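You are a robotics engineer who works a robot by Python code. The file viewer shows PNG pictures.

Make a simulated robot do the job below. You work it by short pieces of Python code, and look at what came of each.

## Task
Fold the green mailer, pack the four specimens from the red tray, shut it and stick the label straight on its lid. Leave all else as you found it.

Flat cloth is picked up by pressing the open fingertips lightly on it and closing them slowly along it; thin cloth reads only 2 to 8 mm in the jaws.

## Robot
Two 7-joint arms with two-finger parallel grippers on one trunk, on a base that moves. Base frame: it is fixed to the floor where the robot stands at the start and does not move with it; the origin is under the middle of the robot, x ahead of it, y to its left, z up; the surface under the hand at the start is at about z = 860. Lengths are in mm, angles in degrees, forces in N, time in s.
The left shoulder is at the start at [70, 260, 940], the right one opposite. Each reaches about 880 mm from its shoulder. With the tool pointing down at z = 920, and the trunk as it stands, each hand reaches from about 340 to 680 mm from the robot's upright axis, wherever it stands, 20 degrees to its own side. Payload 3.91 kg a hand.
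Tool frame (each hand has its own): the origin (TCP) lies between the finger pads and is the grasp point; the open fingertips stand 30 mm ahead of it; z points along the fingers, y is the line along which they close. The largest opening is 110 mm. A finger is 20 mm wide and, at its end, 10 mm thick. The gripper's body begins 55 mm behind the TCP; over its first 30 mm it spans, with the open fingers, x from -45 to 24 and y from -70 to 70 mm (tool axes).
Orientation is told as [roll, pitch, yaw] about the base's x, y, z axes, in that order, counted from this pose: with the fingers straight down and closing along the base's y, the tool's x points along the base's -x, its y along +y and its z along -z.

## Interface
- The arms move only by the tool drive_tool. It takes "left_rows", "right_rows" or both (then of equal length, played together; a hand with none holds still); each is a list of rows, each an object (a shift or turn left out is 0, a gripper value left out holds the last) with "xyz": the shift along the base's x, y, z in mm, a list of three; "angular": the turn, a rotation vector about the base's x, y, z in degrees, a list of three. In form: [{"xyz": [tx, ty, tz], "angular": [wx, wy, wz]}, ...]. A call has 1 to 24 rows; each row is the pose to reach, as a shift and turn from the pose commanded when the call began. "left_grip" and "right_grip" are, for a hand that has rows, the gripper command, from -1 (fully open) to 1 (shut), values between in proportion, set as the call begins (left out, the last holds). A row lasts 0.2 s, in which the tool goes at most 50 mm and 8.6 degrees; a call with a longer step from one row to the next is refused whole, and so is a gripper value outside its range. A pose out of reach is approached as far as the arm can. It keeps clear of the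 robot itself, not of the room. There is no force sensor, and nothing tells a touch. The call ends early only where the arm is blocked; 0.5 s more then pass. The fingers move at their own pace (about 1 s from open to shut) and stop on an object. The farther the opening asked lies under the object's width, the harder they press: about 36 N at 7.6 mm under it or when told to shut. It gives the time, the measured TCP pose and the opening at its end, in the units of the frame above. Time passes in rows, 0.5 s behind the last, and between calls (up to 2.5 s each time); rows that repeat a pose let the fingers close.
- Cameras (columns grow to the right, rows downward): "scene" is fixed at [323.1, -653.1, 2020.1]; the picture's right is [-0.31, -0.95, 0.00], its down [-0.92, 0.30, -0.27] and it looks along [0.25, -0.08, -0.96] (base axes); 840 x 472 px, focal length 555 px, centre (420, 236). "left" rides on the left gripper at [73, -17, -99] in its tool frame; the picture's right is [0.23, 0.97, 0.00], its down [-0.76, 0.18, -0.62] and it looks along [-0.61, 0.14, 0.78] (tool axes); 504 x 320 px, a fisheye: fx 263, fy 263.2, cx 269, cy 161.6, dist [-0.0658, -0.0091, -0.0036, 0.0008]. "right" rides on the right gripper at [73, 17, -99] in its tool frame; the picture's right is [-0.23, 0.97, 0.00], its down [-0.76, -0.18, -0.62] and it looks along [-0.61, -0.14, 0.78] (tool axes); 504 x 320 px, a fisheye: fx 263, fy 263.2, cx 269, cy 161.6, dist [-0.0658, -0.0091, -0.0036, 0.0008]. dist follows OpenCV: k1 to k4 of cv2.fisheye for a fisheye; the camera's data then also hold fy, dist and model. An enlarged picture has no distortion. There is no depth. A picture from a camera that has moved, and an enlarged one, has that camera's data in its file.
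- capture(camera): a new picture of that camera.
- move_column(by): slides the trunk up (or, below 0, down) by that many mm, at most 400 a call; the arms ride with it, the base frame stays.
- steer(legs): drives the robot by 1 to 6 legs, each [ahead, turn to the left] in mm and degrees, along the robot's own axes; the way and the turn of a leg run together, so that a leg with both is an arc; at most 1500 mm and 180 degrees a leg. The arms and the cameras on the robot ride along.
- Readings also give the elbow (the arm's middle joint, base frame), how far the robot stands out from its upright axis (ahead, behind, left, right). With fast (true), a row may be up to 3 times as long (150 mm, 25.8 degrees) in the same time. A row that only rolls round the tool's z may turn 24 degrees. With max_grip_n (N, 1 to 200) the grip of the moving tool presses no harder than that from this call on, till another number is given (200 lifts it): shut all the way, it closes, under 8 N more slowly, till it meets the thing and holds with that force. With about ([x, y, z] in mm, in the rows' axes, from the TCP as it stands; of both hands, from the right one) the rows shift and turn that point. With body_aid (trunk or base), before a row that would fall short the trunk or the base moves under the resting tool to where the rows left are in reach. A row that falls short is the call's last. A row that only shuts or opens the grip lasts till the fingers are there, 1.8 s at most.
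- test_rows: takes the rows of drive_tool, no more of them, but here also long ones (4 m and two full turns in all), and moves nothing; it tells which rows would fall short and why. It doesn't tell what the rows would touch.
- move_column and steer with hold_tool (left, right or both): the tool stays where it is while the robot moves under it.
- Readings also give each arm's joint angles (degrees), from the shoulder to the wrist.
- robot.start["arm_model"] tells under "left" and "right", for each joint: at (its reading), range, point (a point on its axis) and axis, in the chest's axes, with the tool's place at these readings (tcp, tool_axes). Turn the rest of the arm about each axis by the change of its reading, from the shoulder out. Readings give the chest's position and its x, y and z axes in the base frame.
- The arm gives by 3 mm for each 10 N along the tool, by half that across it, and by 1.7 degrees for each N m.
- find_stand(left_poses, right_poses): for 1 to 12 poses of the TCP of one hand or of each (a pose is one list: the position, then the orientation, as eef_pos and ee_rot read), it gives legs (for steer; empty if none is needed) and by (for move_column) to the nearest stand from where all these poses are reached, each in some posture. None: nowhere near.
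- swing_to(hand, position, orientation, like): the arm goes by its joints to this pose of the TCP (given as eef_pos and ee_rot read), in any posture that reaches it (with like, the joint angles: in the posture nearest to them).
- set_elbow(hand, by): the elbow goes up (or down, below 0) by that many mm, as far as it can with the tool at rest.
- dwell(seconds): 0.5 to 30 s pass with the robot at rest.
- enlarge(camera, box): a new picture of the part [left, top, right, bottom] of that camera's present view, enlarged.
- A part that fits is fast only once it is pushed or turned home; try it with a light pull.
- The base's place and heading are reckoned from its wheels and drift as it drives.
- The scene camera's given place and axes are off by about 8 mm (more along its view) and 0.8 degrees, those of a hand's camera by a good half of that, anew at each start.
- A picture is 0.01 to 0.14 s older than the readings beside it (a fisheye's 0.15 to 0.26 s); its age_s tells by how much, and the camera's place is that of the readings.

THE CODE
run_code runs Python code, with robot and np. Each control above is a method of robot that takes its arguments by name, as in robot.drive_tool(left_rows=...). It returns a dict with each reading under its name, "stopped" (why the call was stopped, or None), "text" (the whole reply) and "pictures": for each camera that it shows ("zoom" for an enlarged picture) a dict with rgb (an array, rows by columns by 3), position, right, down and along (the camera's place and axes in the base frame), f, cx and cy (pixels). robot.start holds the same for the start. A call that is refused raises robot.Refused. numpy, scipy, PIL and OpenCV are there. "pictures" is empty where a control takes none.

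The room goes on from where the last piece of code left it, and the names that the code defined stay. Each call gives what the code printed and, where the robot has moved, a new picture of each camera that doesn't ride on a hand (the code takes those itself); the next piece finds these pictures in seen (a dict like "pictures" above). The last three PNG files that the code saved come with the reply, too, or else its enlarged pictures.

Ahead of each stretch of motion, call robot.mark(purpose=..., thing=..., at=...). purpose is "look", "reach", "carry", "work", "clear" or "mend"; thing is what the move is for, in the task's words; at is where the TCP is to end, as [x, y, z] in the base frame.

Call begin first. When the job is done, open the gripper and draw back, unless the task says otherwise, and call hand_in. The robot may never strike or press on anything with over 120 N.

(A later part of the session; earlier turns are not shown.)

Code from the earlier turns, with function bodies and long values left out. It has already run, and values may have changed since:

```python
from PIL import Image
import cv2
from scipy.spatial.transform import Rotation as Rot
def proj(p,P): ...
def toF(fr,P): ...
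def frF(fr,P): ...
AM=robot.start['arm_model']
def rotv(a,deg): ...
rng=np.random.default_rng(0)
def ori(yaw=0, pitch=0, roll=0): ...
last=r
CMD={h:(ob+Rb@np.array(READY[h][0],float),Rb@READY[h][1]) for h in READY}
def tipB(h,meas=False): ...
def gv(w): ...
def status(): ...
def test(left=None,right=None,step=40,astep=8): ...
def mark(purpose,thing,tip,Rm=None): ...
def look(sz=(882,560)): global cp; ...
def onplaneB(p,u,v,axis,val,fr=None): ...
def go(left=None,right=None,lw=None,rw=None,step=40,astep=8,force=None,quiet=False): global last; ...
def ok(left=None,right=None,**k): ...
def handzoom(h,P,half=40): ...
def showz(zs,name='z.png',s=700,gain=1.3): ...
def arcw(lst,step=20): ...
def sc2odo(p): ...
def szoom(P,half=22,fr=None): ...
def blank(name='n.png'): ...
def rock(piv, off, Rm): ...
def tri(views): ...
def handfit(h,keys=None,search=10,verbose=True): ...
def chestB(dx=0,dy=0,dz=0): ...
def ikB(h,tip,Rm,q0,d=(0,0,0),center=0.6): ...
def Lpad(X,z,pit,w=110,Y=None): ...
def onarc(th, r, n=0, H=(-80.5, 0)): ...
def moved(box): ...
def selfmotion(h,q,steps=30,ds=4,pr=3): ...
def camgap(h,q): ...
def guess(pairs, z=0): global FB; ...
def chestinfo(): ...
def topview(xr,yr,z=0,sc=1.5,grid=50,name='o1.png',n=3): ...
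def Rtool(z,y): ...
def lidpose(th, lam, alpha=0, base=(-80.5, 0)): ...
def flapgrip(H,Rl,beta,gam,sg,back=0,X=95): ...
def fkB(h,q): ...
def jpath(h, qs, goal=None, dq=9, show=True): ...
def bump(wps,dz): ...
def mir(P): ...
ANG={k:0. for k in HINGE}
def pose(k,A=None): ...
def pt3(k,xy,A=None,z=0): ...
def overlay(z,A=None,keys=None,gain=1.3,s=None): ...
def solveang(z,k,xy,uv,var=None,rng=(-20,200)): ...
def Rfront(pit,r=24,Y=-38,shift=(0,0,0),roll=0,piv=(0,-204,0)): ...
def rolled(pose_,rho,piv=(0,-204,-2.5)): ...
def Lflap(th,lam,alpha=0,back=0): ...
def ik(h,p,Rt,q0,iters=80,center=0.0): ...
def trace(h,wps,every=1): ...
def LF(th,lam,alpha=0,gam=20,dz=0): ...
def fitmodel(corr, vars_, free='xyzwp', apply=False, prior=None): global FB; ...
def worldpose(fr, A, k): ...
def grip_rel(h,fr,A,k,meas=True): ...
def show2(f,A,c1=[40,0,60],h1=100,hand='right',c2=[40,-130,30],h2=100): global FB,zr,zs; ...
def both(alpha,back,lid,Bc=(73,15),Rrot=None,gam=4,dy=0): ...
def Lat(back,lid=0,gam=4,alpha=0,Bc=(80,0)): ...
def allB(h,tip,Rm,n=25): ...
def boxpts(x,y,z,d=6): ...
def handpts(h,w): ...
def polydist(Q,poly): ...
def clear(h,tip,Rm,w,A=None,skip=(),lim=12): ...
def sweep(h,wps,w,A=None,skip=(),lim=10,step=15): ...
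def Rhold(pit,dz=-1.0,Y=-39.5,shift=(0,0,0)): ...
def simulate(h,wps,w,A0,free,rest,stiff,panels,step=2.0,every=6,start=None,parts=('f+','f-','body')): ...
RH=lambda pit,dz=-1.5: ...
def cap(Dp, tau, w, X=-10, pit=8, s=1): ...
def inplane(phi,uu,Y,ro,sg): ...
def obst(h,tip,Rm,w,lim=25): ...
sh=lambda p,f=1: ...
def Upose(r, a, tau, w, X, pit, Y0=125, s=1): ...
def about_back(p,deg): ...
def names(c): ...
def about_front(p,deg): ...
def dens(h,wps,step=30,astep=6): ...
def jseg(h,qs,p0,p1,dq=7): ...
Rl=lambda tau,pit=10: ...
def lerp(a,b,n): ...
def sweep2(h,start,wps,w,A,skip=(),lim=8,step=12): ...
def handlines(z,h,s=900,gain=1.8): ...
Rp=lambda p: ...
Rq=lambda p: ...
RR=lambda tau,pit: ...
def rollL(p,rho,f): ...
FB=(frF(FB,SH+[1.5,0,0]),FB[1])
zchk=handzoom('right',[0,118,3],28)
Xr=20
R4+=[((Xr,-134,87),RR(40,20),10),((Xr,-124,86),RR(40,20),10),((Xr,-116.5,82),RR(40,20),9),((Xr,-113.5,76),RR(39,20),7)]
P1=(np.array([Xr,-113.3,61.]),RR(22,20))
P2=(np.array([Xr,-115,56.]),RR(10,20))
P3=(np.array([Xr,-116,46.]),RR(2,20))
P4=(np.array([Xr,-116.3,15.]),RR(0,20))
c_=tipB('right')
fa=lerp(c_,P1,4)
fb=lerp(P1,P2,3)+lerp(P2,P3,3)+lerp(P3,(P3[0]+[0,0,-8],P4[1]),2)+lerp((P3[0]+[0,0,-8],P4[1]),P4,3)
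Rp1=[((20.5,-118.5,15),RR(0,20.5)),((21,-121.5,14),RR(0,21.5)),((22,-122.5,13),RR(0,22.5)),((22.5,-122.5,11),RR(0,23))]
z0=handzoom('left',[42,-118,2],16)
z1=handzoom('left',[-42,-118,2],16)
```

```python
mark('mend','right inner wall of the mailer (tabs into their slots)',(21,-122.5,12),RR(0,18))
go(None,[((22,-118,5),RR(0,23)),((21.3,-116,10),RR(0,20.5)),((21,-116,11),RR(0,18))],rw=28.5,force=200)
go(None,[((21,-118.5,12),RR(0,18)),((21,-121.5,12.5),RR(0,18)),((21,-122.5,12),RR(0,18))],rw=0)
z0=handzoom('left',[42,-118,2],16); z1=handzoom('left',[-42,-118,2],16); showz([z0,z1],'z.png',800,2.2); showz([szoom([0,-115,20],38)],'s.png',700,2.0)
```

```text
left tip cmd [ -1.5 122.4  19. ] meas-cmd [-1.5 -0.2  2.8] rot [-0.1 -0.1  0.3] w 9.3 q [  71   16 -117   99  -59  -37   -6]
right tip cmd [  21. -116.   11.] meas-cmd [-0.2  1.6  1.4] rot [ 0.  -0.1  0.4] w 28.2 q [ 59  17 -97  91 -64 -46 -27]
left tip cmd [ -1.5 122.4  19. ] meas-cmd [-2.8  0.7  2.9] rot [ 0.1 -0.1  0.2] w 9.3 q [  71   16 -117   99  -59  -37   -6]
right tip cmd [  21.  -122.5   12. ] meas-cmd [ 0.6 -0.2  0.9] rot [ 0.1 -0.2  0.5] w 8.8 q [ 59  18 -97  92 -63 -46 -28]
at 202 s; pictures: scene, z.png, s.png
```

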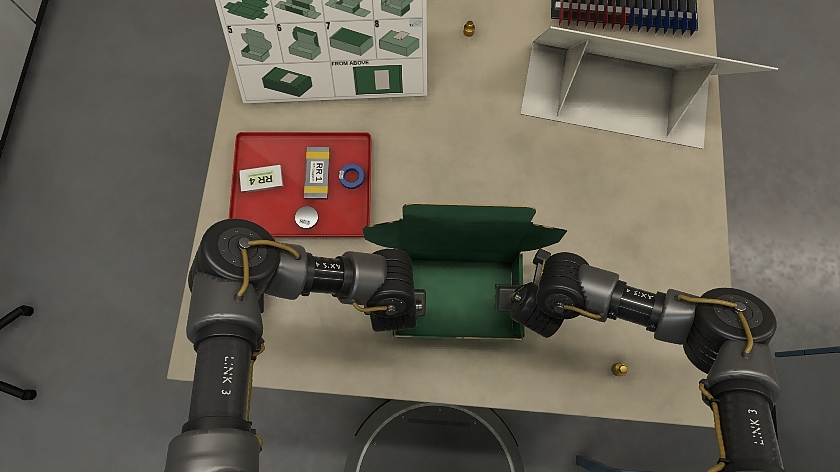

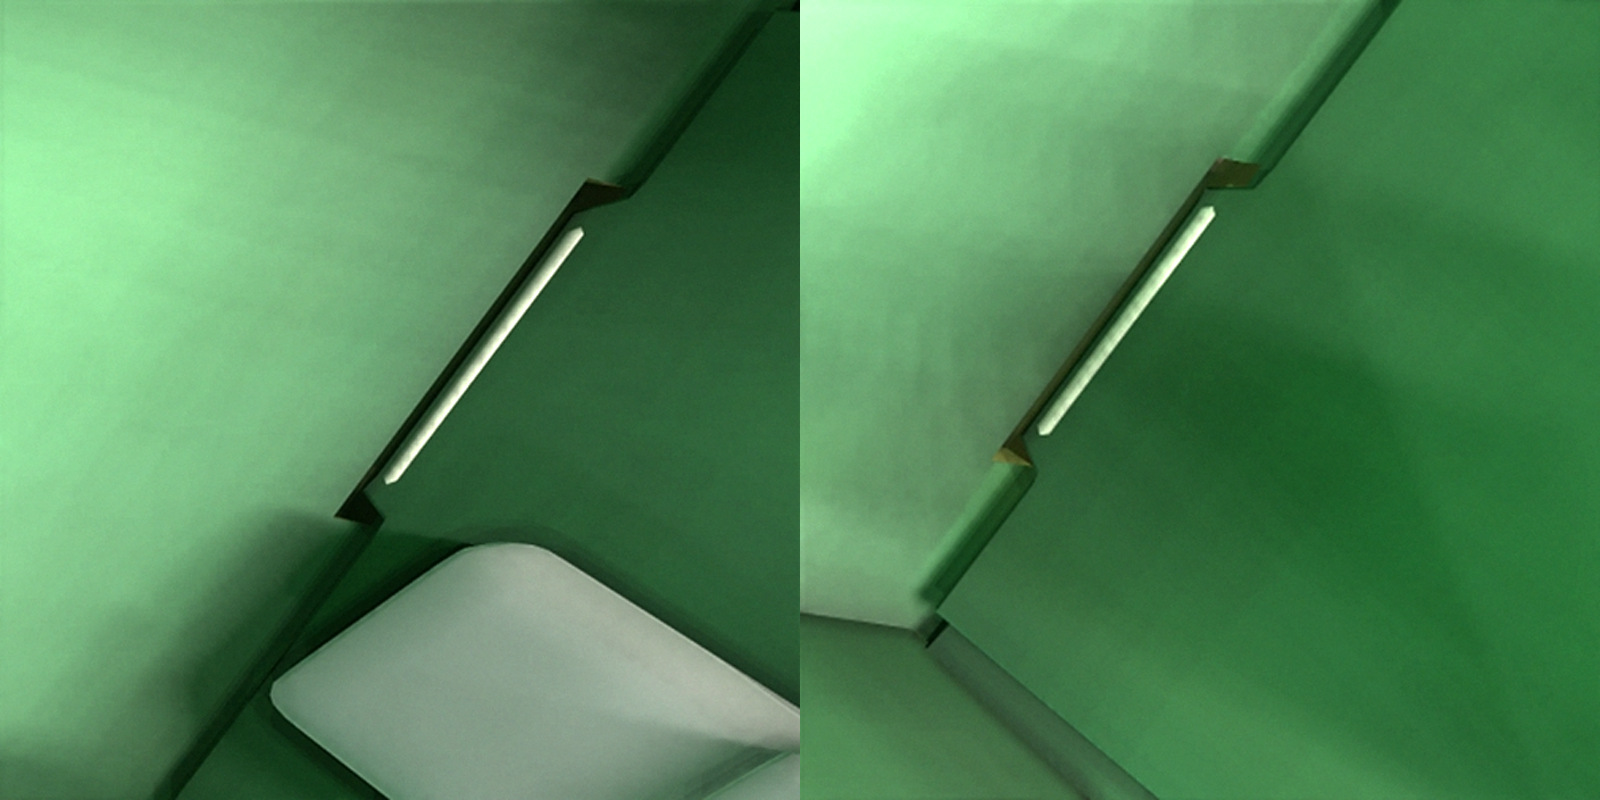

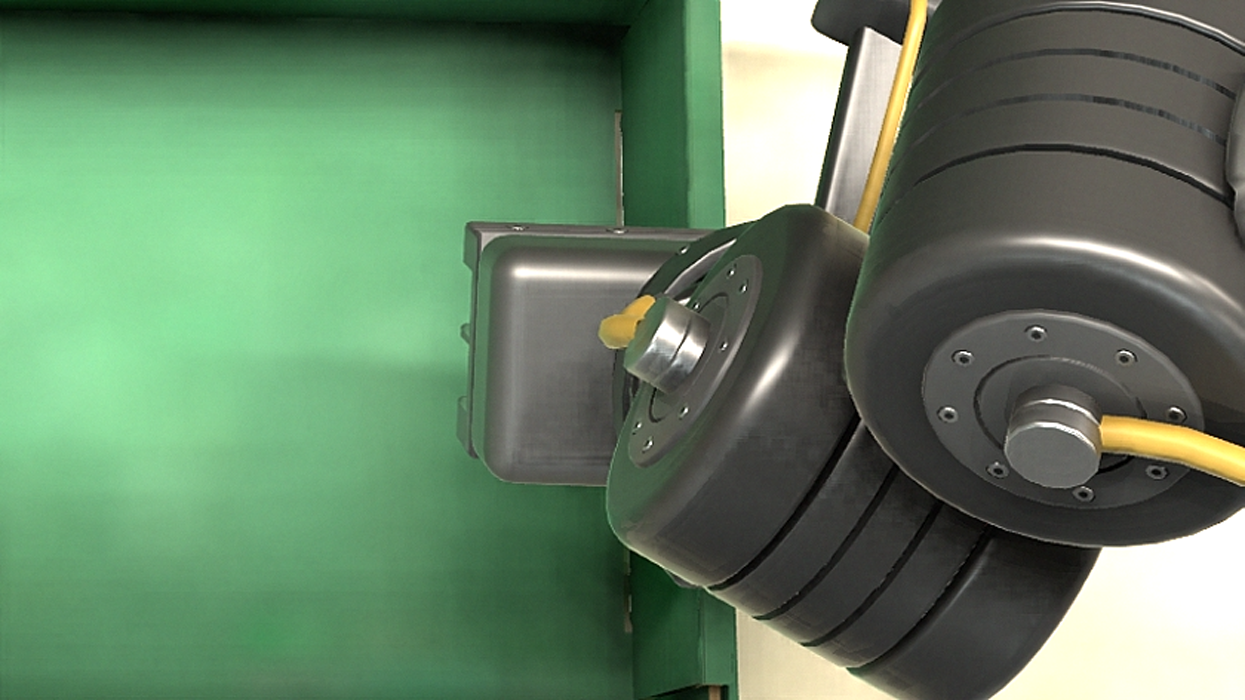

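```python
mark('work','right inner wall of the mailer (its top down)',(23.5,-122.5,-7),RR(0,24))
go(None,[((21,-122.5,10),RR(0,18.5)),((21.5,-122.5,6),RR(0,20)),((22.3,-122.5,3),RR(0,22)),((23,-122.5,-1),RR(0,23.5)),((23.5,-122.5,-7),RR(0,24))],rw=0,force=10)
z0=handzoom('left',[42,-118,2],16); z1=handzoom('left',[-42,-118,2],16); showz([z0,z1],'z.png',800,2.2)
```

```text
left tip cmd [ -1.5 122.4  19. ] meas-cmd [-3.1  0.8  3. ] rot [ 0.1 -0.3  0.3] w 9.3 q [  71   16 -117   99  -59  -36   -7]
right tip cmd [  23.5 -122.5   -7. ] meas-cmd [ 1.6 -0.  15.9] rot [-0.1  2.9  0.2] w 9.4 q [ 58  19 -98  92 -59 -50 -30]
at 203 s; pictures: scene, z.png
```

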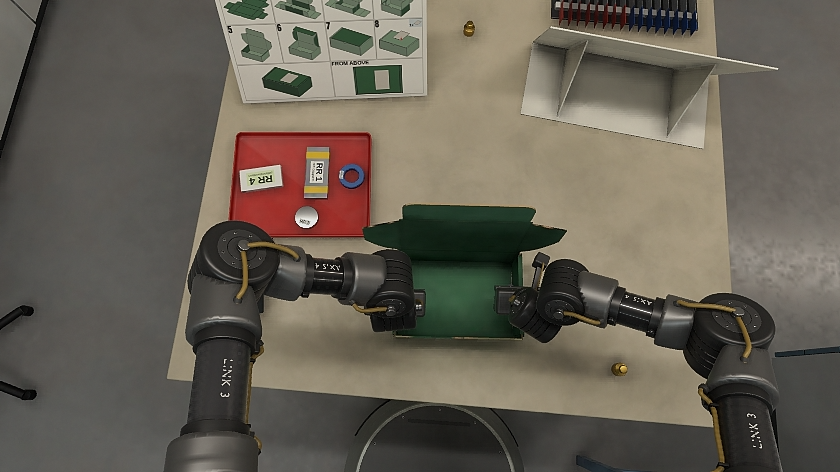

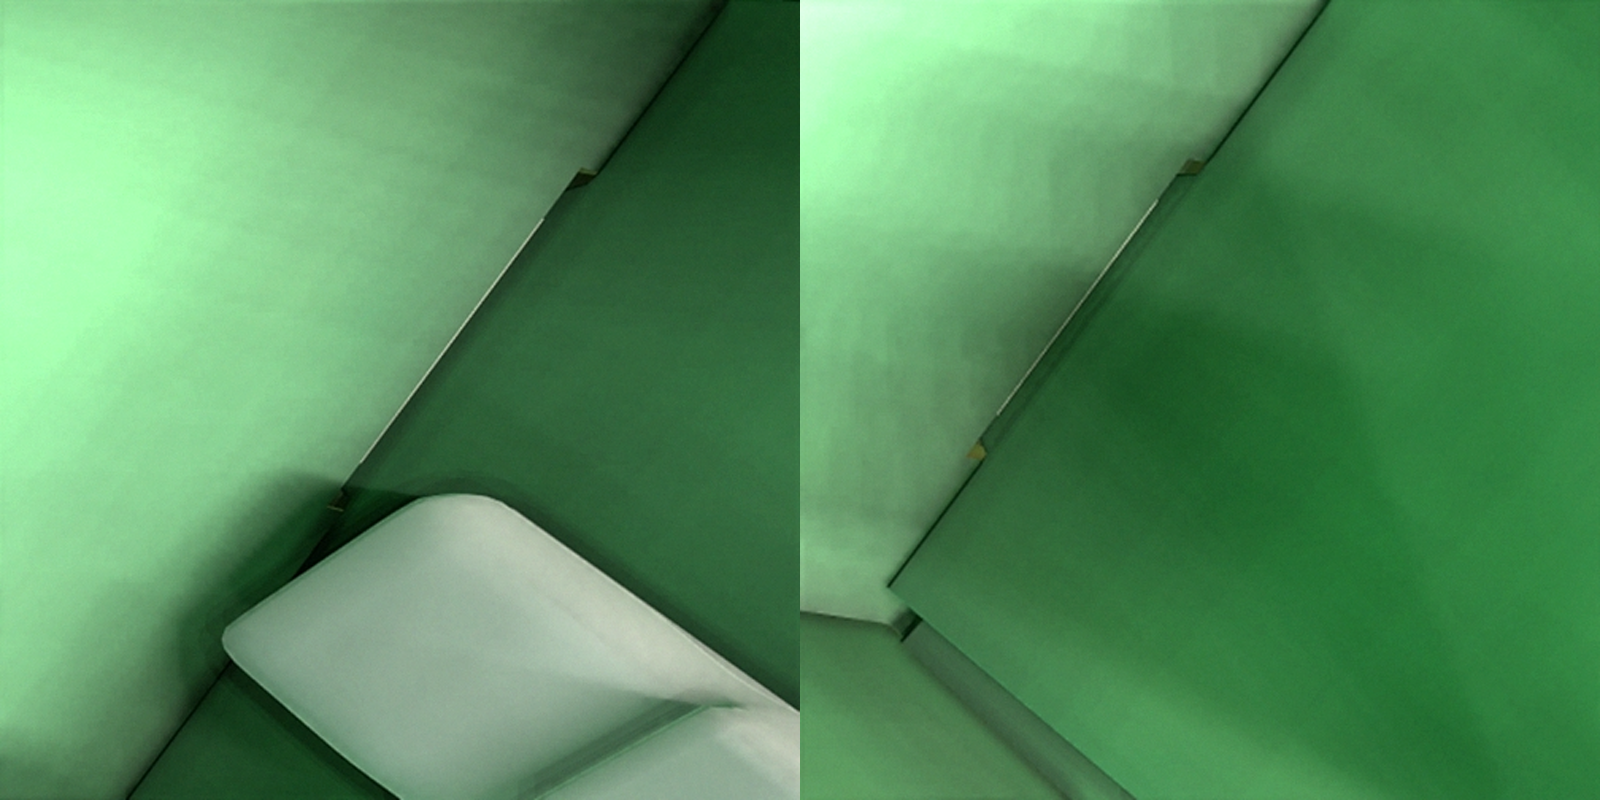

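```python
mark('clear','right wall of the mailer',(18,-122.5,25),RR(0,20))
go(None,[((24,-122.5,4),RR(0,22)),((22,-122.5,16),RR(0,21)),((17,-122.5,30),RR(0,20))],rw=26,force=200)
z0=handzoom('left',[42,-118,2],16); z1=handzoom('left',[-42,-118,2],16); showz([z0,z1],'z.png',700,2.2)
showz([szoom([250,330,10],62)],'s.png',900,1.3)
```

```text
left tip cmd [ -1.5 122.4  19. ] meas-cmd [-3.   0.6  3. ] rot [ 0.1 -0.3  0.2] w 9.3 q [  71   16 -117   99  -59  -37   -6]
right tip cmd [  17.  -122.5   30. ] meas-cmd [3.  0.  0.3] rot [-0.  -0.2 -0.2] w 26.5 q [ 59  19 -96  96 -67 -50 -23]
at 204 s; pictures: scene, z.png, s.png
```

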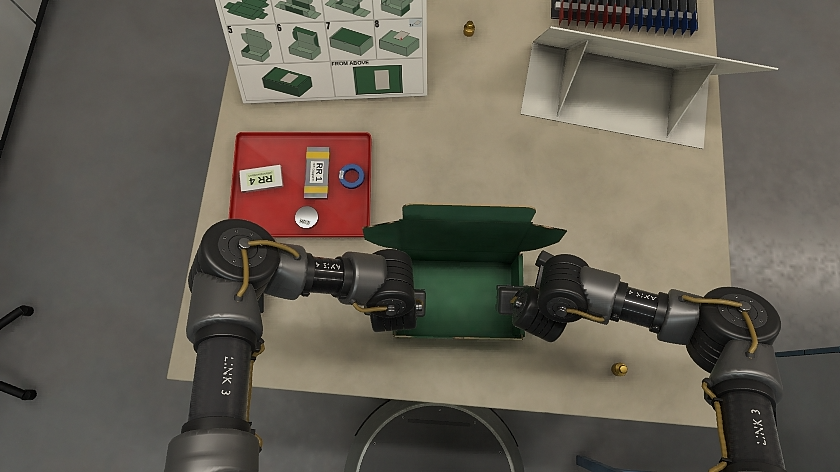

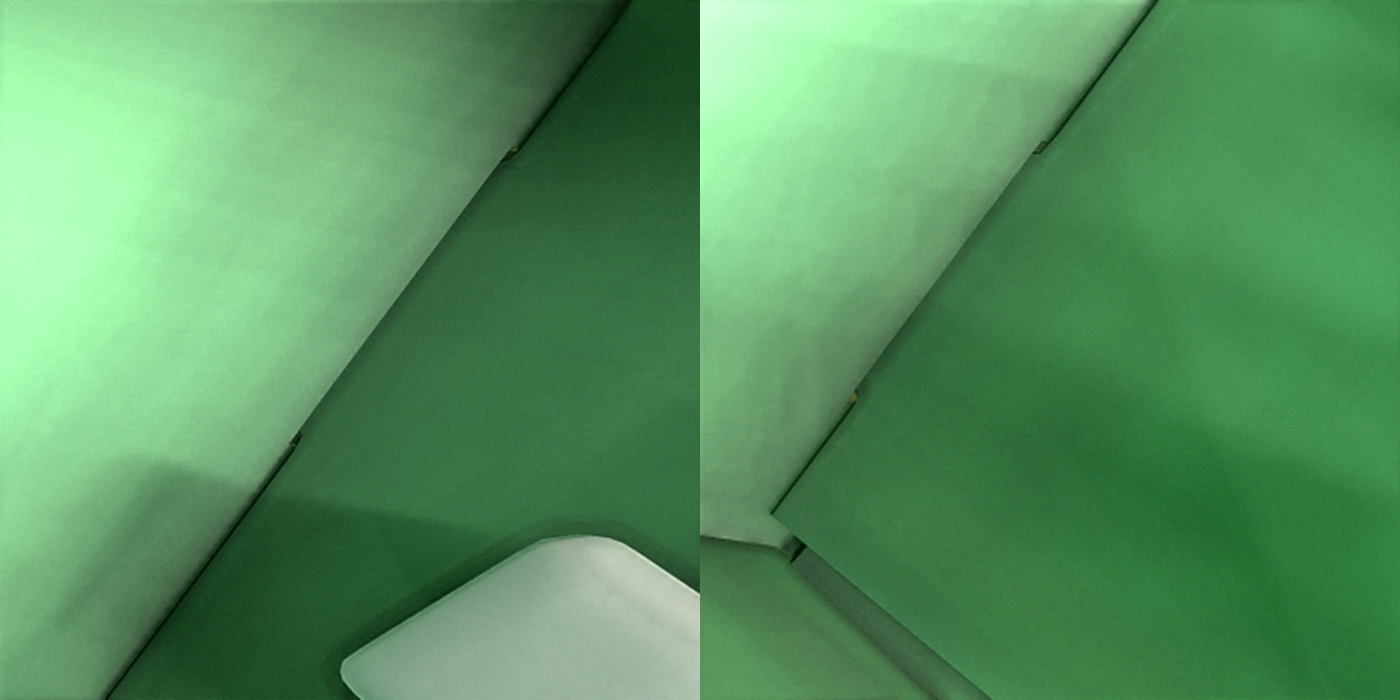

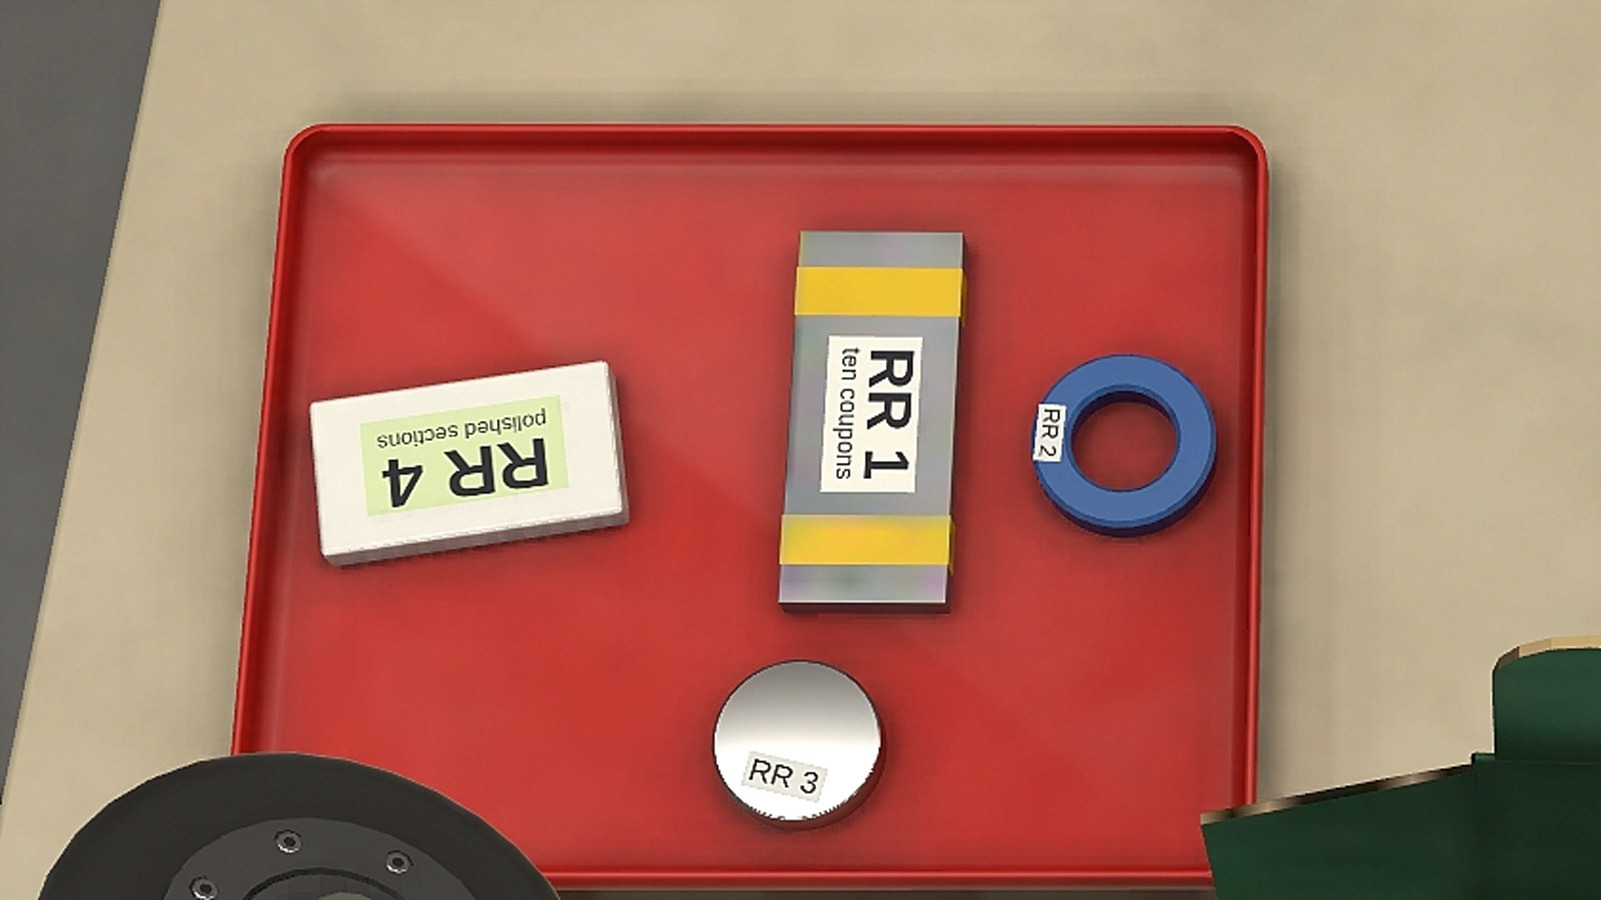

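```python
zt=szoom([250,330,10],62); k9=472/900
def vert(top,bot,z0=0.0):
    # height of a vertical edge whose foot is on z0
    b=onplaneB(zt,bot[0]*k9,bot[1]*k9,2,z0); hs=np.linspace(0,60,241)
    d=[np.linalg.norm(onplaneB(zt,top[0]*k9,top[1]*k9,2,z0+h)[:2]-b[:2]) for h in hs]; i=int(np.argmin(d)); return b.round(1),hs[i],round(d[i],1)
print('cam',toF(FB,zt['position']).round())
print('RR1',vert((946,602),(950,613)),'RR4',vert((622,513),(630,522)),vert((323,557),(333,568)),'RR2',vert((1140,526),(1143,536)),'RR3',vert((815,819),(819,828)))
for n,h,pts in (('RR1',18,[(801,231),(963,234),(946,602),(779,603)]),('RR4',22,[(310,403),(607,361),(622,513),(323,557)]),('RR2',15,[(1032,441),(1215,441),(1124,355),(1124,528)]),('RR3',14,[(714,741),(881,741),(797,661),(797,821)]),('tray',20,[(290,127),(1267,128),(1262,885),(232,750)])):
    P=np.array([onplaneB(zt,u*k9,v*k9,2,h) for u,v in pts]); print(n,P[:,:2].round(1).tolist(),P.mean(0).round(1))
zc=robot.enlarge(camera='scene',box=[215,0,435,110])['pictures']['zoom']; showz([zc],'z.png',900,1.1)
```

```text
cam [-180.   80. 1150.]
RR1 (array([205.5, 285. ,   0. ]), np.float64(9.75), np.float64(0.3)) RR4 (array([230.4, 383.8,  -0. ]), np.float64(8.5), np.float64(0.5)) (array([212. , 471.4,   0. ]), np.float64(10.0), np.float64(0.1)) RR2 (array([232.4, 228.8,   0. ]), np.float64(8.75), np.float64(0.0)) RR3 (array([136.9, 318.2,   0. ]), np.float64(8.75), np.float64(0.5))
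RR1 [[319.6, 336.9], [320.8, 287.8], [202.9, 283.3], [200.5, 332.5]] [260.9 310.1  18. ]
RR4 [[256.1, 477.1], [273.3, 390.1], [225.3, 380.7], [207.8, 467.3]] [240.6 428.8  22. ]
RR2 [[255.8, 262.2], [258.2, 207.4], [284.7, 236.6], [229.4, 232.7]] [257.  234.7  15. ]
RR3 [[158.3, 348.5], [160.3, 299.5], [184.0, 326.4], [134.9, 321.9]] [159.4 324.1  14. ]
tray [[346.3, 494.9], [358.9, 197.5], [119.5, 184.3], [148.0, 487.2]] [243.2 341.   20. ]
at 204 s; pictures: z.png
```

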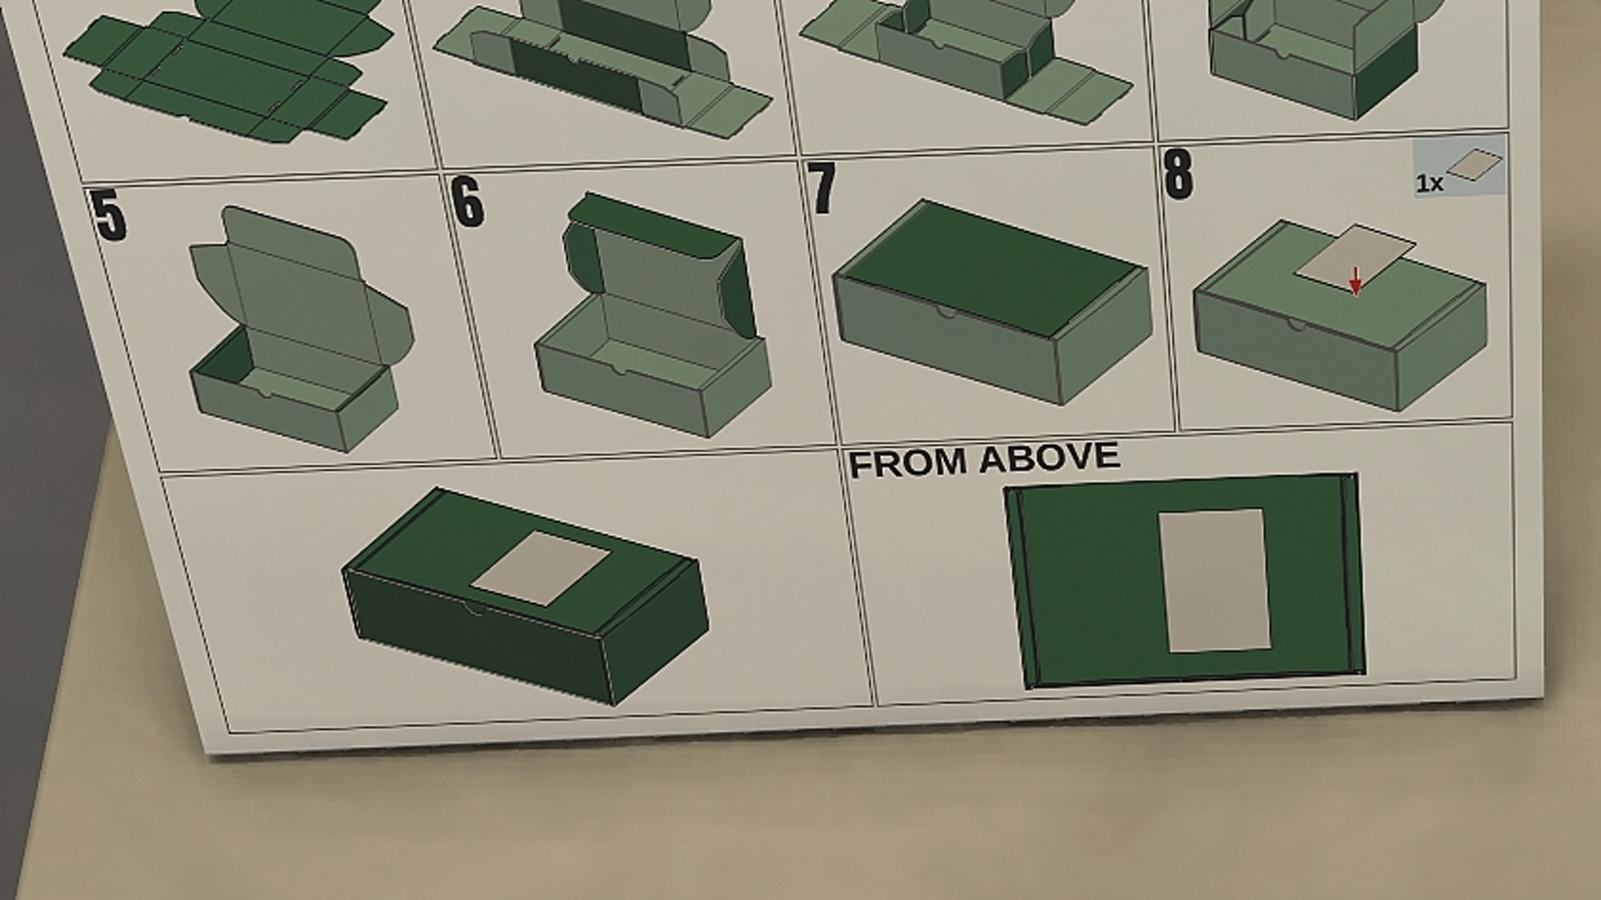

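```python
SP={}
for n,h,pts in (('RR1',10,[(801,231),(963,234),(946,602),(779,603)]),('RR4',11,[(310,403),(607,361),(622,513),(323,557)]),('RR2',9,[(1032,441),(1215,441),(1124,355),(1124,528)]),('RR3',9,[(714,741),(881,741),(797,661),(797,821)])):
    P=np.array([onplaneB(zt,u*k9,v*k9,2,h) for u,v in pts]); SP[n]=P; print(n,P[:,:2].round(1).tolist(),P.mean(0).round(1))
chestinfo()
qL=np.array(last['left_joint angles'],float); qR=np.array(last['right_joint angles'],float)
def best(h,tip,Rm,dz,seeds):
    out=[]
    for q0 in seeds:
        q,e,mg,pts=ikB(h,np.array(tip,float),Rm,q0,(0,0,dz),0.6); out.append((e>1.5,-mg,q,e))
    b=min(out,key=lambda x:x[:2]); return (b[2].round().astype(int).tolist(),round(-b[1]),round(b[3]))
seeds=[qL,[70,20,-110,40,-30,-10,-20],[50,20,-80,40,-60,-10,-20]]
for dz in (0,-100,-160,-220):
    print('dz',dz)
    for nm,tip,Rm in (('RR1',(264,312,5),ori(183,22,0)),('RR1 p12',(264,312,5),ori(183,12,0)),('RR4',(244,432,5),ori(180+100,0,0)),('RR4b',(244,432,5),ori(180+11,22,0)),('RR2',(259,236,5),ori(180,22,0)),('place',(5,55,5),ori(180,22,0)),('place2',(20,-55,5),ori(180,22,0)),('high',(20,200,130),ori(180,22,0))):
        print('  ',nm,best('left',tip,Rm,dz,seeds))
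```

```text
RR1 [[323.2, 338.7], [324.3, 289.2], [205.6, 284.7], [203.2, 334.3]] [264.  311.7  10. ]
RR4 [[260.4, 481.0], [277.7, 393.2], [229.2, 383.6], [211.6, 471.1]] [244.7 432.2  11. ]
RR2 [[258.2, 263.2], [260.5, 208.0], [287.1, 237.4], [231.5, 233.5]] [259.3 235.5   9. ]
RR3 [[159.8, 349.7], [161.8, 300.5], [185.6, 327.5], [136.3, 323.0]] [160.9 325.2   9. ]
chest [-461.6    3.8  557.1] heading -1.7
dz 0
   RR1 ([66, 18, -104, 31, -38, -2, -67], 29, 0)
   RR1 p12 ([67, 6, -147, 13, -28, 34, -37], 0, 7)
   RR4 ([56, 14, 9, 10, 0, -63, -95], 8, 31)
   RR4b ([64, 28, -102, 29, -36, 5, -68], 27, 0)
   RR2 ([66, 13, -103, 34, -40, -9, -65], 32, 0)
   place ([66, 6, -116, 92, -60, -46, -5], 24, 0)
   place2 ([54, -5, -94, 70, -66, -54, -23], 18, 0)
   high ([87, 28, -121, 120, -62, -40, 0], 22, 0)
dz -100
   RR1 ([73, 29, -94, 54, -52, -14, -64], 32, 0)
   RR1 p12 ([81, 17, -122, 37, -50, 15, -53], 25, 0)
   RR4 ([64, 16, 6, 11, -8, -76, -88], 9, 0)
   RR4b ([71, 40, -91, 53, -50, -9, -67], 34, 0)
   RR2 ([81, 20, -113, 59, -47, -9, -47], 34, 0)
   place ([84, 2, -121, 107, -68, -36, 18], 16, 0)
   place2 ([79, -11, -113, 87, -73, -31, 11], 11, 0)
   high ([102, 27, -120, 130, -69, -29, 11], 14, 0)
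dz -160
   RR1 ([88, 30, -114, 64, -49, -5, -48], 33, 0)
   RR1 p12 ([88, 21, -119, 47, -56, 12, -52], 28, 0)
   RR4 ([71, 21, -2, 9, -42, -78, -56], 7, 0)
   RR4b ([87, 42, -114, 64, -46, -1, -51], 33, 0)
   RR2 ([88, 22, -115, 66, -51, -8, -42], 32, 0)
   place ([94, 0, -122, 115, -68, -29, 26], 16, 0)
   place2 ([91, -13, -116, 95, -72, -22, 20], 10, 0)
   high ([113, 27, -121, 134, -67, -20, 14], 10, 0)
dz -220
   RR1 ([94, 31, -114, 69, -54, -3, -45], 30, 0)
   RR1 p12 ([95, 23, -119, 52, -60, 13, -51], 24, 0)
   RR4 ([78, 22, -4, 6, -55, -80, -45], 4, 0)
   RR4b ([94, 44, -113, 68, -53, 0, -50], 31, 0)
   RR2 ([94, 24, -114, 71, -56, -6, -40], 28, 0)
   place ([104, 0, -120, 121, -68, -22, 30], 16, 0)
   place2 ([100, -13, -114, 100, -71, -15, 25], 10, 0)
   high ([123, 28, -120, 135, -66, -10, 14], 9, 0)
at 204 s; pictures: none, as the robot has not moved
```

```python
def allD(h,tip,Rm,dz,n=14):
    lim=np.array(AM[h]['range']); out=[]
    for i in range(n):
        q,e,mg,pts=ikB(h,np.array(tip,float),Rm,rng.uniform(lim[:,0],lim[:,1]),(0,0,dz),0.3)
        if e<1.5 and not any(np.abs(q-x[0]).max()<25 for x in out): out.append((q,mg))
    return [(q.round().astype(int).tolist(),round(mg)) for q,mg in sorted(out,key=lambda x:-x[1])[:3]]
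ax4=rotv([0,0,1],101.3)@np.array([1.,0,0])
for dz in (-100,-150):
  for sg,p,tl in ((1,20,4),(1,10,5),(1,0,5),(-1,10,5),(-1,20,5)):
    Rk=rotv([0,0,1],101.3 if sg>0 else -78.7)@ori(180,p,0); Rk=rotv(ax4,-tl)@Rk
    print(dz,sg,p,tl,Rk[:,2].round(2),allD('left',(244,432,5),Rk,dz))
for dz in (0,):
    print('flap',allD('left',(92,160,185),ori(-90,-4,0),dz),allD('right',(92,-160,185),ori(90,-4,0),dz))
    print('flap roll',allD('left',(92,160,185),ori(-90,0,-25),dz),allD('right',(92,-160,185),ori(90,0,25),dz))
    print('flap90',allD('left',(45,116,185),ori(0,-4,0),dz),allD('left',(45,116,185),ori(0,20,0),dz))
```

```text
-100 1 20 4 [-0.    0.35 -0.94] [([61, 16, -21, 21, -26, -78, -54], 19), ([77, 7, 144, 20, 27, 53, 127], 3)]
-100 1 10 5 [ 0.05  0.19 -0.98] [([53, 16, -3, 34, -17, -84, -70], 31), ([61, 8, 6, 18, 40, -71, -126], 16), ([66, 18, -22, 10, -42, -65, -43], 8)]
-100 1 0 5 [ 0.09  0.02 -1.  ] [([53, 12, 11, 36, 11, -84, -105], 31), ([54, 18, 8, 31, -27, -81, -69], 29), ([78, 16, -147, 17, -42, 46, 44], 0)]
-100 -1 10 5 [ 0.12 -0.15 -0.98] [([63, 22, 9, 10, -36, -68, 113], 8), ([67, 14, 32, 8, 35, -67, 43], 6), ([80, 23, -147, 25, -27, 49, -128], 0)]
-100 -1 20 5 [ 0.15 -0.32 -0.94] [([58, 17, 33, 21, -5, -81, 75], 19), ([76, 26, -147, 19, -11, 58, -119], 0)]
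-150 1 20 4 [-0.    0.35 -0.94] [([56, 16, -12, 39, -22, -93, -61], 22), ([63, 6, -11, 20, 49, -79, -126], 18), ([84, 4, 131, 27, 44, 47, 140], 16)]
-150 1 10 5 [ 0.05  0.19 -0.98] [([53, 13, -5, 44, 22, -93, -105], 22), ([52, 15, -1, 47, -6, -94, -82], 21), ([85, 8, 130, 28, 52, 37, 142], 17)]
-150 1 0 5 [ 0.09  0.02 -1.  ] [([55, 17, 13, 38, -38, -90, -61], 25), ([52, 13, 10, 46, 5, -94, -98], 21), ([84, 19, -136, 21, -56, 38, 32], 11)]
-150 -1 10 5 [ 0.12 -0.15 -0.98] [([64, 11, 23, 25, 49, -82, 33], 23), ([54, 15, 25, 40, -25, -93, 100], 22), ([85, 25, -135, 28, -46, 44, -144], 12)]
-150 -1 20 5 [ 0.15 -0.32 -0.94] [([66, 14, 33, 22, 40, -84, 35], 20), ([63, 24, 27, 16, -43, -80, 112], 14), ([87, 30, -147, 35, -18, 52, -124], 0)]
flap [([107, 9, -143, 90, -40, 21, 82], 4), ([84, 20, -95, 81, -84, -1, 63], 0)] [([90, 15, -107, 79, -75, 7, 63], 9)]
flap roll [([76, 37, -87, 91, -64, 4, 54], 20), ([99, 32, -130, 95, -31, 15, 68], 17), ([62, 33, -59, 87, -84, -8, 46], 0)] [([98, 27, -129, 92, -31, 17, 67], 18), ([104, -17, 147, 87, 62, 7, 112], 0), ([64, 29, -61, 82, -84, -7, 43], 0)]
flap90 [([88, 17, -103, 93, -77, 1, 168], 4)] [([88, 17, -107, 114, -77, -29, -172], 0), ([17, -2, -22, 117, -8, -115, 30], 0)]
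at 204 s; pictures: none, as the robot has not moved
```

```python
R4k=rotv(ax4,-4)@rotv([0,0,1],101.3)@ori(180,-8,0); print(R4k.round(2))
for dz in (-170,-200,-230):
    print(dz,allD('left',(244,432,3),R4k,dz),allD('left',(244,432,50),R4k,dz,8))
R4p=rotv([0,0,1],90)@ori(180,-8,0); R4p=rotv([0,1,0],-4)@R4p
print('place',allD('left',(-28,-42,3),R4p,0))
for p in ((-20,-230,260),(0,-220,280)): print('park',allD('right',p,ori(120,15,20),0,8))
```

```text
[[-0.18  0.98  0.1 ]
 [ 0.97  0.2  -0.12]
 [-0.14  0.07 -0.99]]
-170 [([55, 15, 23, 43, -21, -97, -82], 18), ([86, 22, -135, 23, -53, 46, 32], 12), ([77, 14, 33, 2, 54, -65, -152], 0)] [([66, 22, 20, 25, -62, -91, -43], 22), ([63, 13, 7, 36, 51, -100, -142], 15), ([57, 13, 13, 49, 18, -104, -113], 11)]
-200 [([59, 13, 10, 41, 38, -100, -131], 15), ([57, 15, 26, 44, -31, -101, -73], 14), ([83, 16, -142, 4, -62, 58, 22], 2)] [([98, 26, -138, 37, -56, 44, 35], 9), ([98, 17, 147, 35, 59, 43, 131], 0)]
-230 [([91, 22, -130, 20, -66, 44, 21], 17), ([63, 13, 5, 39, 49, -103, -139], 12), ([57, 13, 17, 52, 4, -106, -102], 9)] [([102, 27, -140, 39, -56, 45, 36], 7), ([102, 17, 147, 37, 59, 45, 130], 0), ([86, 13, 25, 2, 71, -73, -164], 0)]
place [([74, -6, -127, 81, -45, -15, 89], 17), ([10, -11, -32, 85, 0, -92, -55], 12), ([11, -12, -26, 83, -29, -92, -33], 11)]
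park [([100, 52, -112, 132, -52, -14, 46], 12), ([78, 53, -80, 132, -72, -14, 46], 12), ([110, -23, 128, 132, 79, -14, 45], 0)]
park [([89, 51, -91, 129, -66, -11, 47], 15), ([71, 48, -64, 129, -84, -12, 46], 0)]
at 204 s; pictures: none, as the robot has not moved
```

```python
seed=[[88,24,-125,35,-55,38,35]]
for dz in (-140,-170,-200):
  for tl,ro in ((5,0),(7,0),(7,-8),(7,8),(9,0)):
    Rk=rotv(ax4,-tl)@rotv([0,0,1],101.3)@ori(180,ro,0)
    print(dz,tl,ro,Rk[:,2].round(2),best('left',(244,432,4),Rk,dz,seed),best('left',(240,432,45),Rk,dz,seed))
print([l for l in last['text'].split('\n') if 'stands' in l or 'trunk' in l])
```

```text
-140 5 0 [ 0.09  0.02 -1.  ] ([84, 19, -139, 24, -52, 39, 37], 8, 0) ([89, 23, -130, 31, -61, 31, 31], 17, 0)
-140 7 0 [ 0.12  0.02 -0.99] ([84, 22, -129, 28, -56, 29, 32], 18, 0) ([90, 27, -125, 38, -60, 23, 33], 22, 0)
-140 7 -8 [ 0.15 -0.11 -0.98] ([84, 26, -126, 28, -52, 34, 30], 21, 0) ([89, 30, -123, 37, -57, 29, 30], 24, 0)
-140 7 8 [ 0.09  0.16 -0.98] ([84, 17, -135, 25, -58, 27, 35], 12, 0) ([90, 22, -129, 35, -64, 20, 34], 18, 0)
-140 9 0 [ 0.15  0.03 -0.99] ([85, 26, -124, 35, -55, 21, 33], 23, 0) ([91, 29, -123, 44, -59, 18, 35], 24, 0)
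-170 5 0 [ 0.09  0.02 -1.  ] ([87, 21, -134, 27, -58, 35, 33], 13, 0) ([93, 24, -129, 34, -63, 30, 31], 18, 0)
-170 7 0 [ 0.12  0.02 -0.99] ([88, 25, -126, 33, -59, 26, 32], 21, 0) ([94, 28, -125, 41, -62, 23, 33], 22, 0)
-170 7 -8 [ 0.15 -0.11 -0.98] ([87, 28, -124, 33, -56, 32, 30], 23, 0) ([93, 31, -123, 41, -59, 29, 31], 24, 0)
-170 7 8 [ 0.09  0.16 -0.98] ([88, 20, -131, 30, -62, 23, 34], 16, 0) ([94, 23, -129, 39, -66, 20, 35], 18, 0)
-170 9 0 [ 0.15  0.03 -0.99] ([89, 28, -123, 40, -58, 20, 34], 24, 0) ([94, 30, -123, 47, -61, 19, 35], 23, 0)
-200 5 0 [ 0.09  0.02 -1.  ] ([91, 22, -132, 30, -62, 33, 31], 15, 0) ([96, 25, -130, 37, -66, 30, 31], 17, 0)
-200 7 0 [ 0.12  0.02 -0.99] ([92, 26, -126, 37, -62, 25, 32], 21, 0) ([97, 28, -126, 43, -65, 24, 33], 19, 0)
-200 7 -8 [ 0.15 -0.11 -0.98] ([91, 30, -124, 37, -58, 30, 30], 23, 0) ([97, 32, -124, 43, -62, 29, 31], 22, 0)
-200 7 8 [ 0.09  0.16 -0.98] ([92, 21, -130, 35, -65, 22, 34], 17, 0) ([97, 24, -130, 41, -68, 21, 35], 16, 0)
-200 9 0 [ 0.15  0.03 -0.99] ([93, 29, -124, 43, -60, 20, 34], 23, 0) ([98, 31, -124, 48, -63, 20, 36], 21, 0)
['trunk travel left (down, up): [-930.0, 10.0]', 'stands out: [530.0, 284.0, 407.0, 418.0]']
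at 204 s; pictures: none, as the robot has not moved
```

```python
from scipy.interpolate import CubicSpline, PchipInterpolator
def flow(h,wps,vmax=46,amax=8.2,end=0.45,start=None,n=None):
    # smooth path through waypoints, resampled to rows, slowing at its end
    P=[start or tipB(h)]+[(np.array(w_[0],float),w_[1]) for w_ in wps]
    d=[max(np.linalg.norm(b[0]-a[0])/vmax,np.degrees(Rot.from_matrix(b[1]@a[1].T).magnitude())/amax,1e-3) for a,b in zip(P,P[1:])]
    t=np.r_[0,np.cumsum(d)]; pos=PchipInterpolator(t,np.array([p[0] for p in P]))
    from scipy.spatial.transform import Slerp
    sl=Slerp(t,Rot.from_matrix([p[1] for p in P])); T=np.linspace(0,t[-1],600); X=pos(T); Rs_=sl(T); tcp=X-30*Rs_.as_matrix()[:,:,2]
    ds=np.maximum(np.maximum(np.linalg.norm(np.diff(X,axis=0),axis=1),np.linalg.norm(np.diff(tcp,axis=0),axis=1))/vmax,np.degrees((Rs_[1:]*Rs_[:-1].inv()).magnitude())/amax)
    s=np.r_[0,np.cumsum(ds)]; rem=s[-1]-s[1:]; ds=ds/np.clip(end+rem*0.55,end,1); s=np.r_[0,np.cumsum(ds)]
    N=max(n or 0,int(np.ceil(s[-1]))); Ti=np.interp(np.linspace(0,s[-1],N+1)[1:],s,T)
    return [(pos(x),sl(min(x,t[-1])).as_matrix(),50) for x in Ti]
def run(left=None,right=None,**k): return go(left,right,step=50,astep=8.6,**k)
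def okr(left=None,right=None): return ok(left,right,step=50,astep=8.6)
R4k=rotv(ax4,-6)@rotv([0,0,1],101.3)@ori(180,-3,0); c4=SP['RR4'].mean(0)
Lw=flow('left',[((-14,122.5,70),ori(180,14,0)),((-18,140,112),ori(186,14,-3)),((5,245,150),ori(210,14,-6)),((120,365,180),ori(250,11,-6)),((c4[0]-6,c4[1],188),R4k)])
RPK=(np.array([85,-250,245.]),ori(95,3,24))
Rw_=flow('right',[((2,-122.5,75),RR(0,19)),((-2,-145,118),ori(170,17,6)),((20,-215,190),ori(135,11,18)),RPK],n=len(Lw))
sweep2('left',Lw[0],Lw[1:],64,ANG,skip=('oL','iL','bL','efL','ebL'),lim=14); print('--'); sweep2('right',Rw_[0],Rw_[1:],26,ANG,skip=('oR','iR','bR','efR','ebR'),lim=14)
trace('left',Lw,4); trace('right',Rw_,4); print(len(Lw),len(Rw_)); okr(Lw,Rw_)
```

```text
--
0 [  76   16 -116  107  -65  -36    1] 0.0 tip [-13. 122.  62.] J6 [-66. 122. 275.] J5 [-37. 121. 347.] elb [-26. 331. 451.] cam 151
4 [  85   41 -112  122  -61  -29   14] 0.0 tip [  0. 231. 146.] J6 [-53. 252. 359.] J5 [-33. 267. 432.] elb [-76. 481. 518.] cam 159
8 [  88   52 -107  105  -60  -12   20] 0.0 tip [ 78. 333. 174.] J6 [ 33. 354. 388.] J5 [ 30. 372. 463.] elb [-121.  535.  539.] cam 172
12 [  89   41 -107   65  -64    6   26] 0.0 tip [190. 409. 186.] J6 [158. 421. 404.] J5 [143. 418. 480.] elb [-74. 481. 542.] cam 181
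14 [  88   26 -119   31  -64   25   25] 0.0 tip [239. 432. 188.] J6 [214. 439. 407.] J5 [198. 410. 477.] elb [-29. 394. 530.] cam 186
0 [ 65  18 -99 104 -76 -46  -9] 0.0 tip [   3. -123.   68.] J6 [ -69. -122.  276.] J5 [ -34. -131.  345.] elb [ -69. -356.  397.] cam 140
4 [ 77  34 -99 118 -67 -30  10] 0.0 tip [   2. -171.  148.] J6 [ -52. -208.  358.] J5 [ -32. -228.  430.] elb [ -84. -452.  476.] cam 158
8 [ 80  46 -95 115 -61 -13  22] 0.0 tip [  22. -218.  194.] J6 [ -17. -286.  400.] J5 [ -15. -317.  471.] elb [-128. -519.  507.] cam 172
12 [ 86  47 -94 102 -64   5  40] 0.0 tip [  64. -245.  233.] J6 [  47. -327.  436.] J5 [  35. -352.  509.] elb [-126. -520.  535.] cam 181
14 [ 88  45 -94  95 -64  11  45] 0.0 tip [  85. -250.  245.] J6 [  74. -339.  446.] J5 [  58. -361.  518.] elb [-119. -513.  543.] cam 182
15 15
15 rows; every row is in reach
at 204 s; pictures: scene
```

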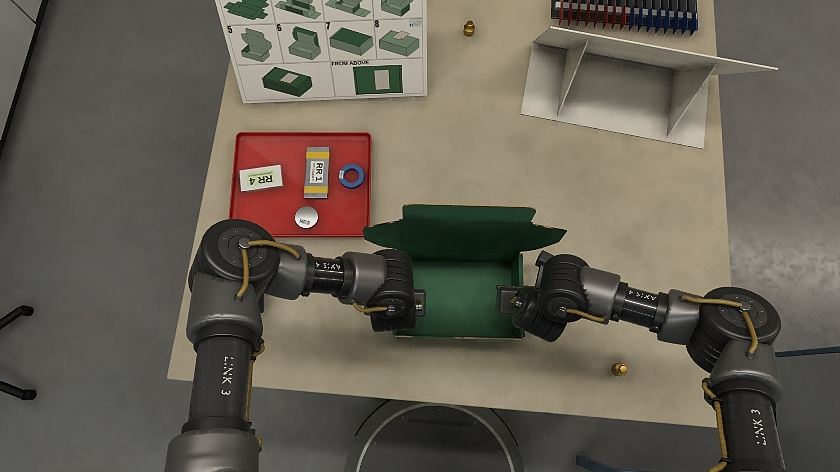

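```python
mark('reach','specimen RR4',(c4[0],c4[1],4),R4k)
if run([tipB('left')]+Lw,[tipB('right')]+Rw_,lw=66,rw=30,force=200):
    def column(by):
        global last
        z0_=last['chest position'][2]; last=robot.move_column(by=by); d=last['chest position'][2]-z0_
        for h in CMD: CMD[h]=(CMD[h][0]+[0,0,d],CMD[h][1])
        print('trunk',round(d,1),last['stopped']); status()
    column(-140)
def outline(z,polys,s=700,gain=1.3):
    im=np.clip(z['rgb']*gain,0,255).astype(np.uint8); f=s/im.shape[0]; im=cv2.resize(im,None,fx=f,fy=f,interpolation=cv2.INTER_CUBIC)
    for P in polys:
        Pw=frF(FB,np.array(P,float))
        if ((Pw-z['position'])@z['along']).min()<10: continue
        cv2.polylines(im,[((proj(z,Pw)*f-0.5)*16).astype(np.int32)],True,(0,255,255),1,cv2.LINE_AA,4)
    return im
circ=lambda c,r,z: [[c[0]+r*np.cos(t),c[1]+r*np.sin(t),z] for t in np.linspace(0,2*np.pi,40)]
items=[SP['RR1'],SP['RR4'],circ(SP['RR2'].mean(0),27.8,9),circ(SP['RR3'].mean(0),24.8,9)]
zh=handzoom('left',[245,420,8],110); Image.fromarray(outline(zh,items,900)).save('z.png')
```

```text
left tip cmd [238.7 432.2 188. ] meas-cmd [-0.2 -1.6  0.6] rot [ 0.1 -0.1 -0.2] w 65.9 q [  87   26 -115   28  -67   22   22]
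right tip cmd [  85. -250.  245.] meas-cmd [ 1.7  2.1 -0.9] rot [-0.  -0.2 -0.1] w 30.1 q [ 82  45 -84  94 -71   8  43]
trunk -140.1 None
left tip cmd [238.7 432.2  47.9] meas-cmd [-0.1 -1.7  1.3] rot [ 0.1 -0.2  0.2] w 65.9 q [  87   26 -116   29  -66   22   23]
right tip cmd [  85.  -250.   104.9] meas-cmd [1.1 0.4 0.6] rot [-0.  -0.2 -0.1] w 30.1 q [ 82  45 -84  94 -71   8  43]
at 212 s; pictures: scene, z.png
```

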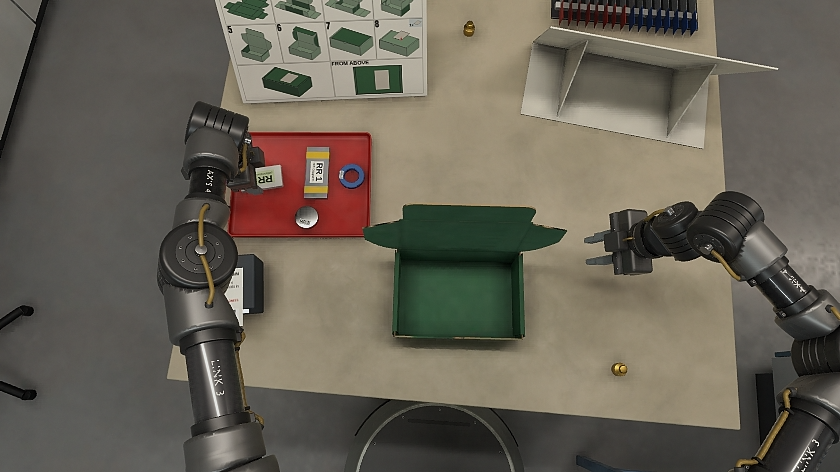

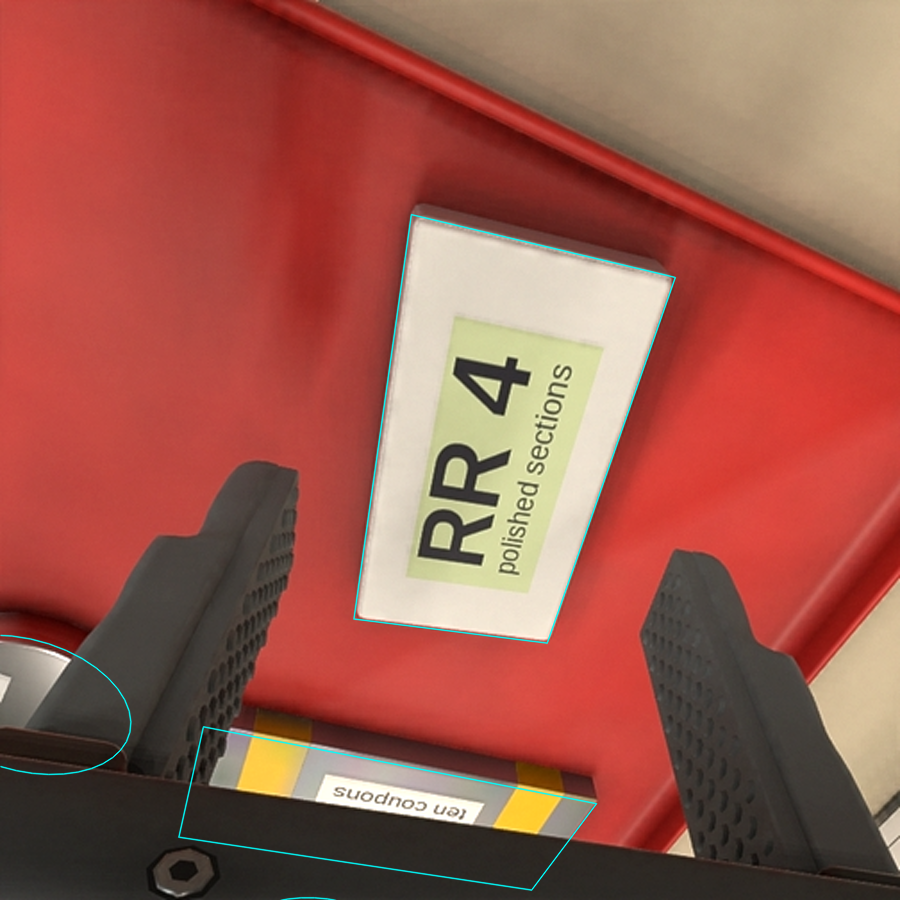

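```python
k=504/900
top=tri([(zt,801*k9,231*k9),(zh,597*k,803*k)]); print('RR1 top corner',top.round(1))
for nm,a,b in (('RR4 tl',(310,403),(673,278)),('RR4 tr',(607,361),(548,641)),('RR4 br',(622,513),(356,617))): print(nm,tri([(zt,a[0]*k9,a[1]*k9),(zh,b[0]*k,b[1]*k)]).round(1))
zs_=np.linspace(-6,8,57); d=[np.linalg.norm(onplaneB(zh,592*k,778*k,2,z_)[:2]-top[:2]) for z_ in zs_]; print('floor z',zs_[np.argmin(d)],min(d))
print('RR4 foot',tri([(zt,333*k9,568*k9),(zh,416*k,203*k)]).round(1))
```

```text
RR1 top corner [323.3 338.8   9.7]
RR4 tl [260.  480.8  11.5]
RR4 tr [278.  393.4  10.3]
RR4 br [229.6 383.8  10.2]
floor z -0.75 0.34372358184844787
RR4 foot [2.123e+02 4.712e+02 1.000e-01]
at 212 s; pictures: none, as the robot has not moved
```

```python
for tl in (2,3,4,5):
    Rg=rotv(ax4,-tl)@rotv([0,0,1],101.3)@ori(180,-1,0); zt_=0.3+39*np.sin(np.radians(tl))+0.3
    W_=flow('left',[((c4[0]-1,c4[1],20),Rg),((c4[0],c4[1],zt_),Rg)],vmax=22,end=0.35); print(tl,round(zt_,1),end=' '); test(W_,step=50)
```

```text
2 2.0 3 rows; left hand would fall short: row 2, 3 (row 2: joint 3 at its end (1 is at the shoulder); short by 7.0 mm and 1.0 degrees; another posture of the arm reaches the last pose; with body_aid the robot looks for a place from which the rows are in reach)
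3 2.6 3 rows; every row is in reach
4 3.3 3 rows; every row is in reach
5 4.0 3 rows; every row is in reach
at 212 s; pictures: scene
```

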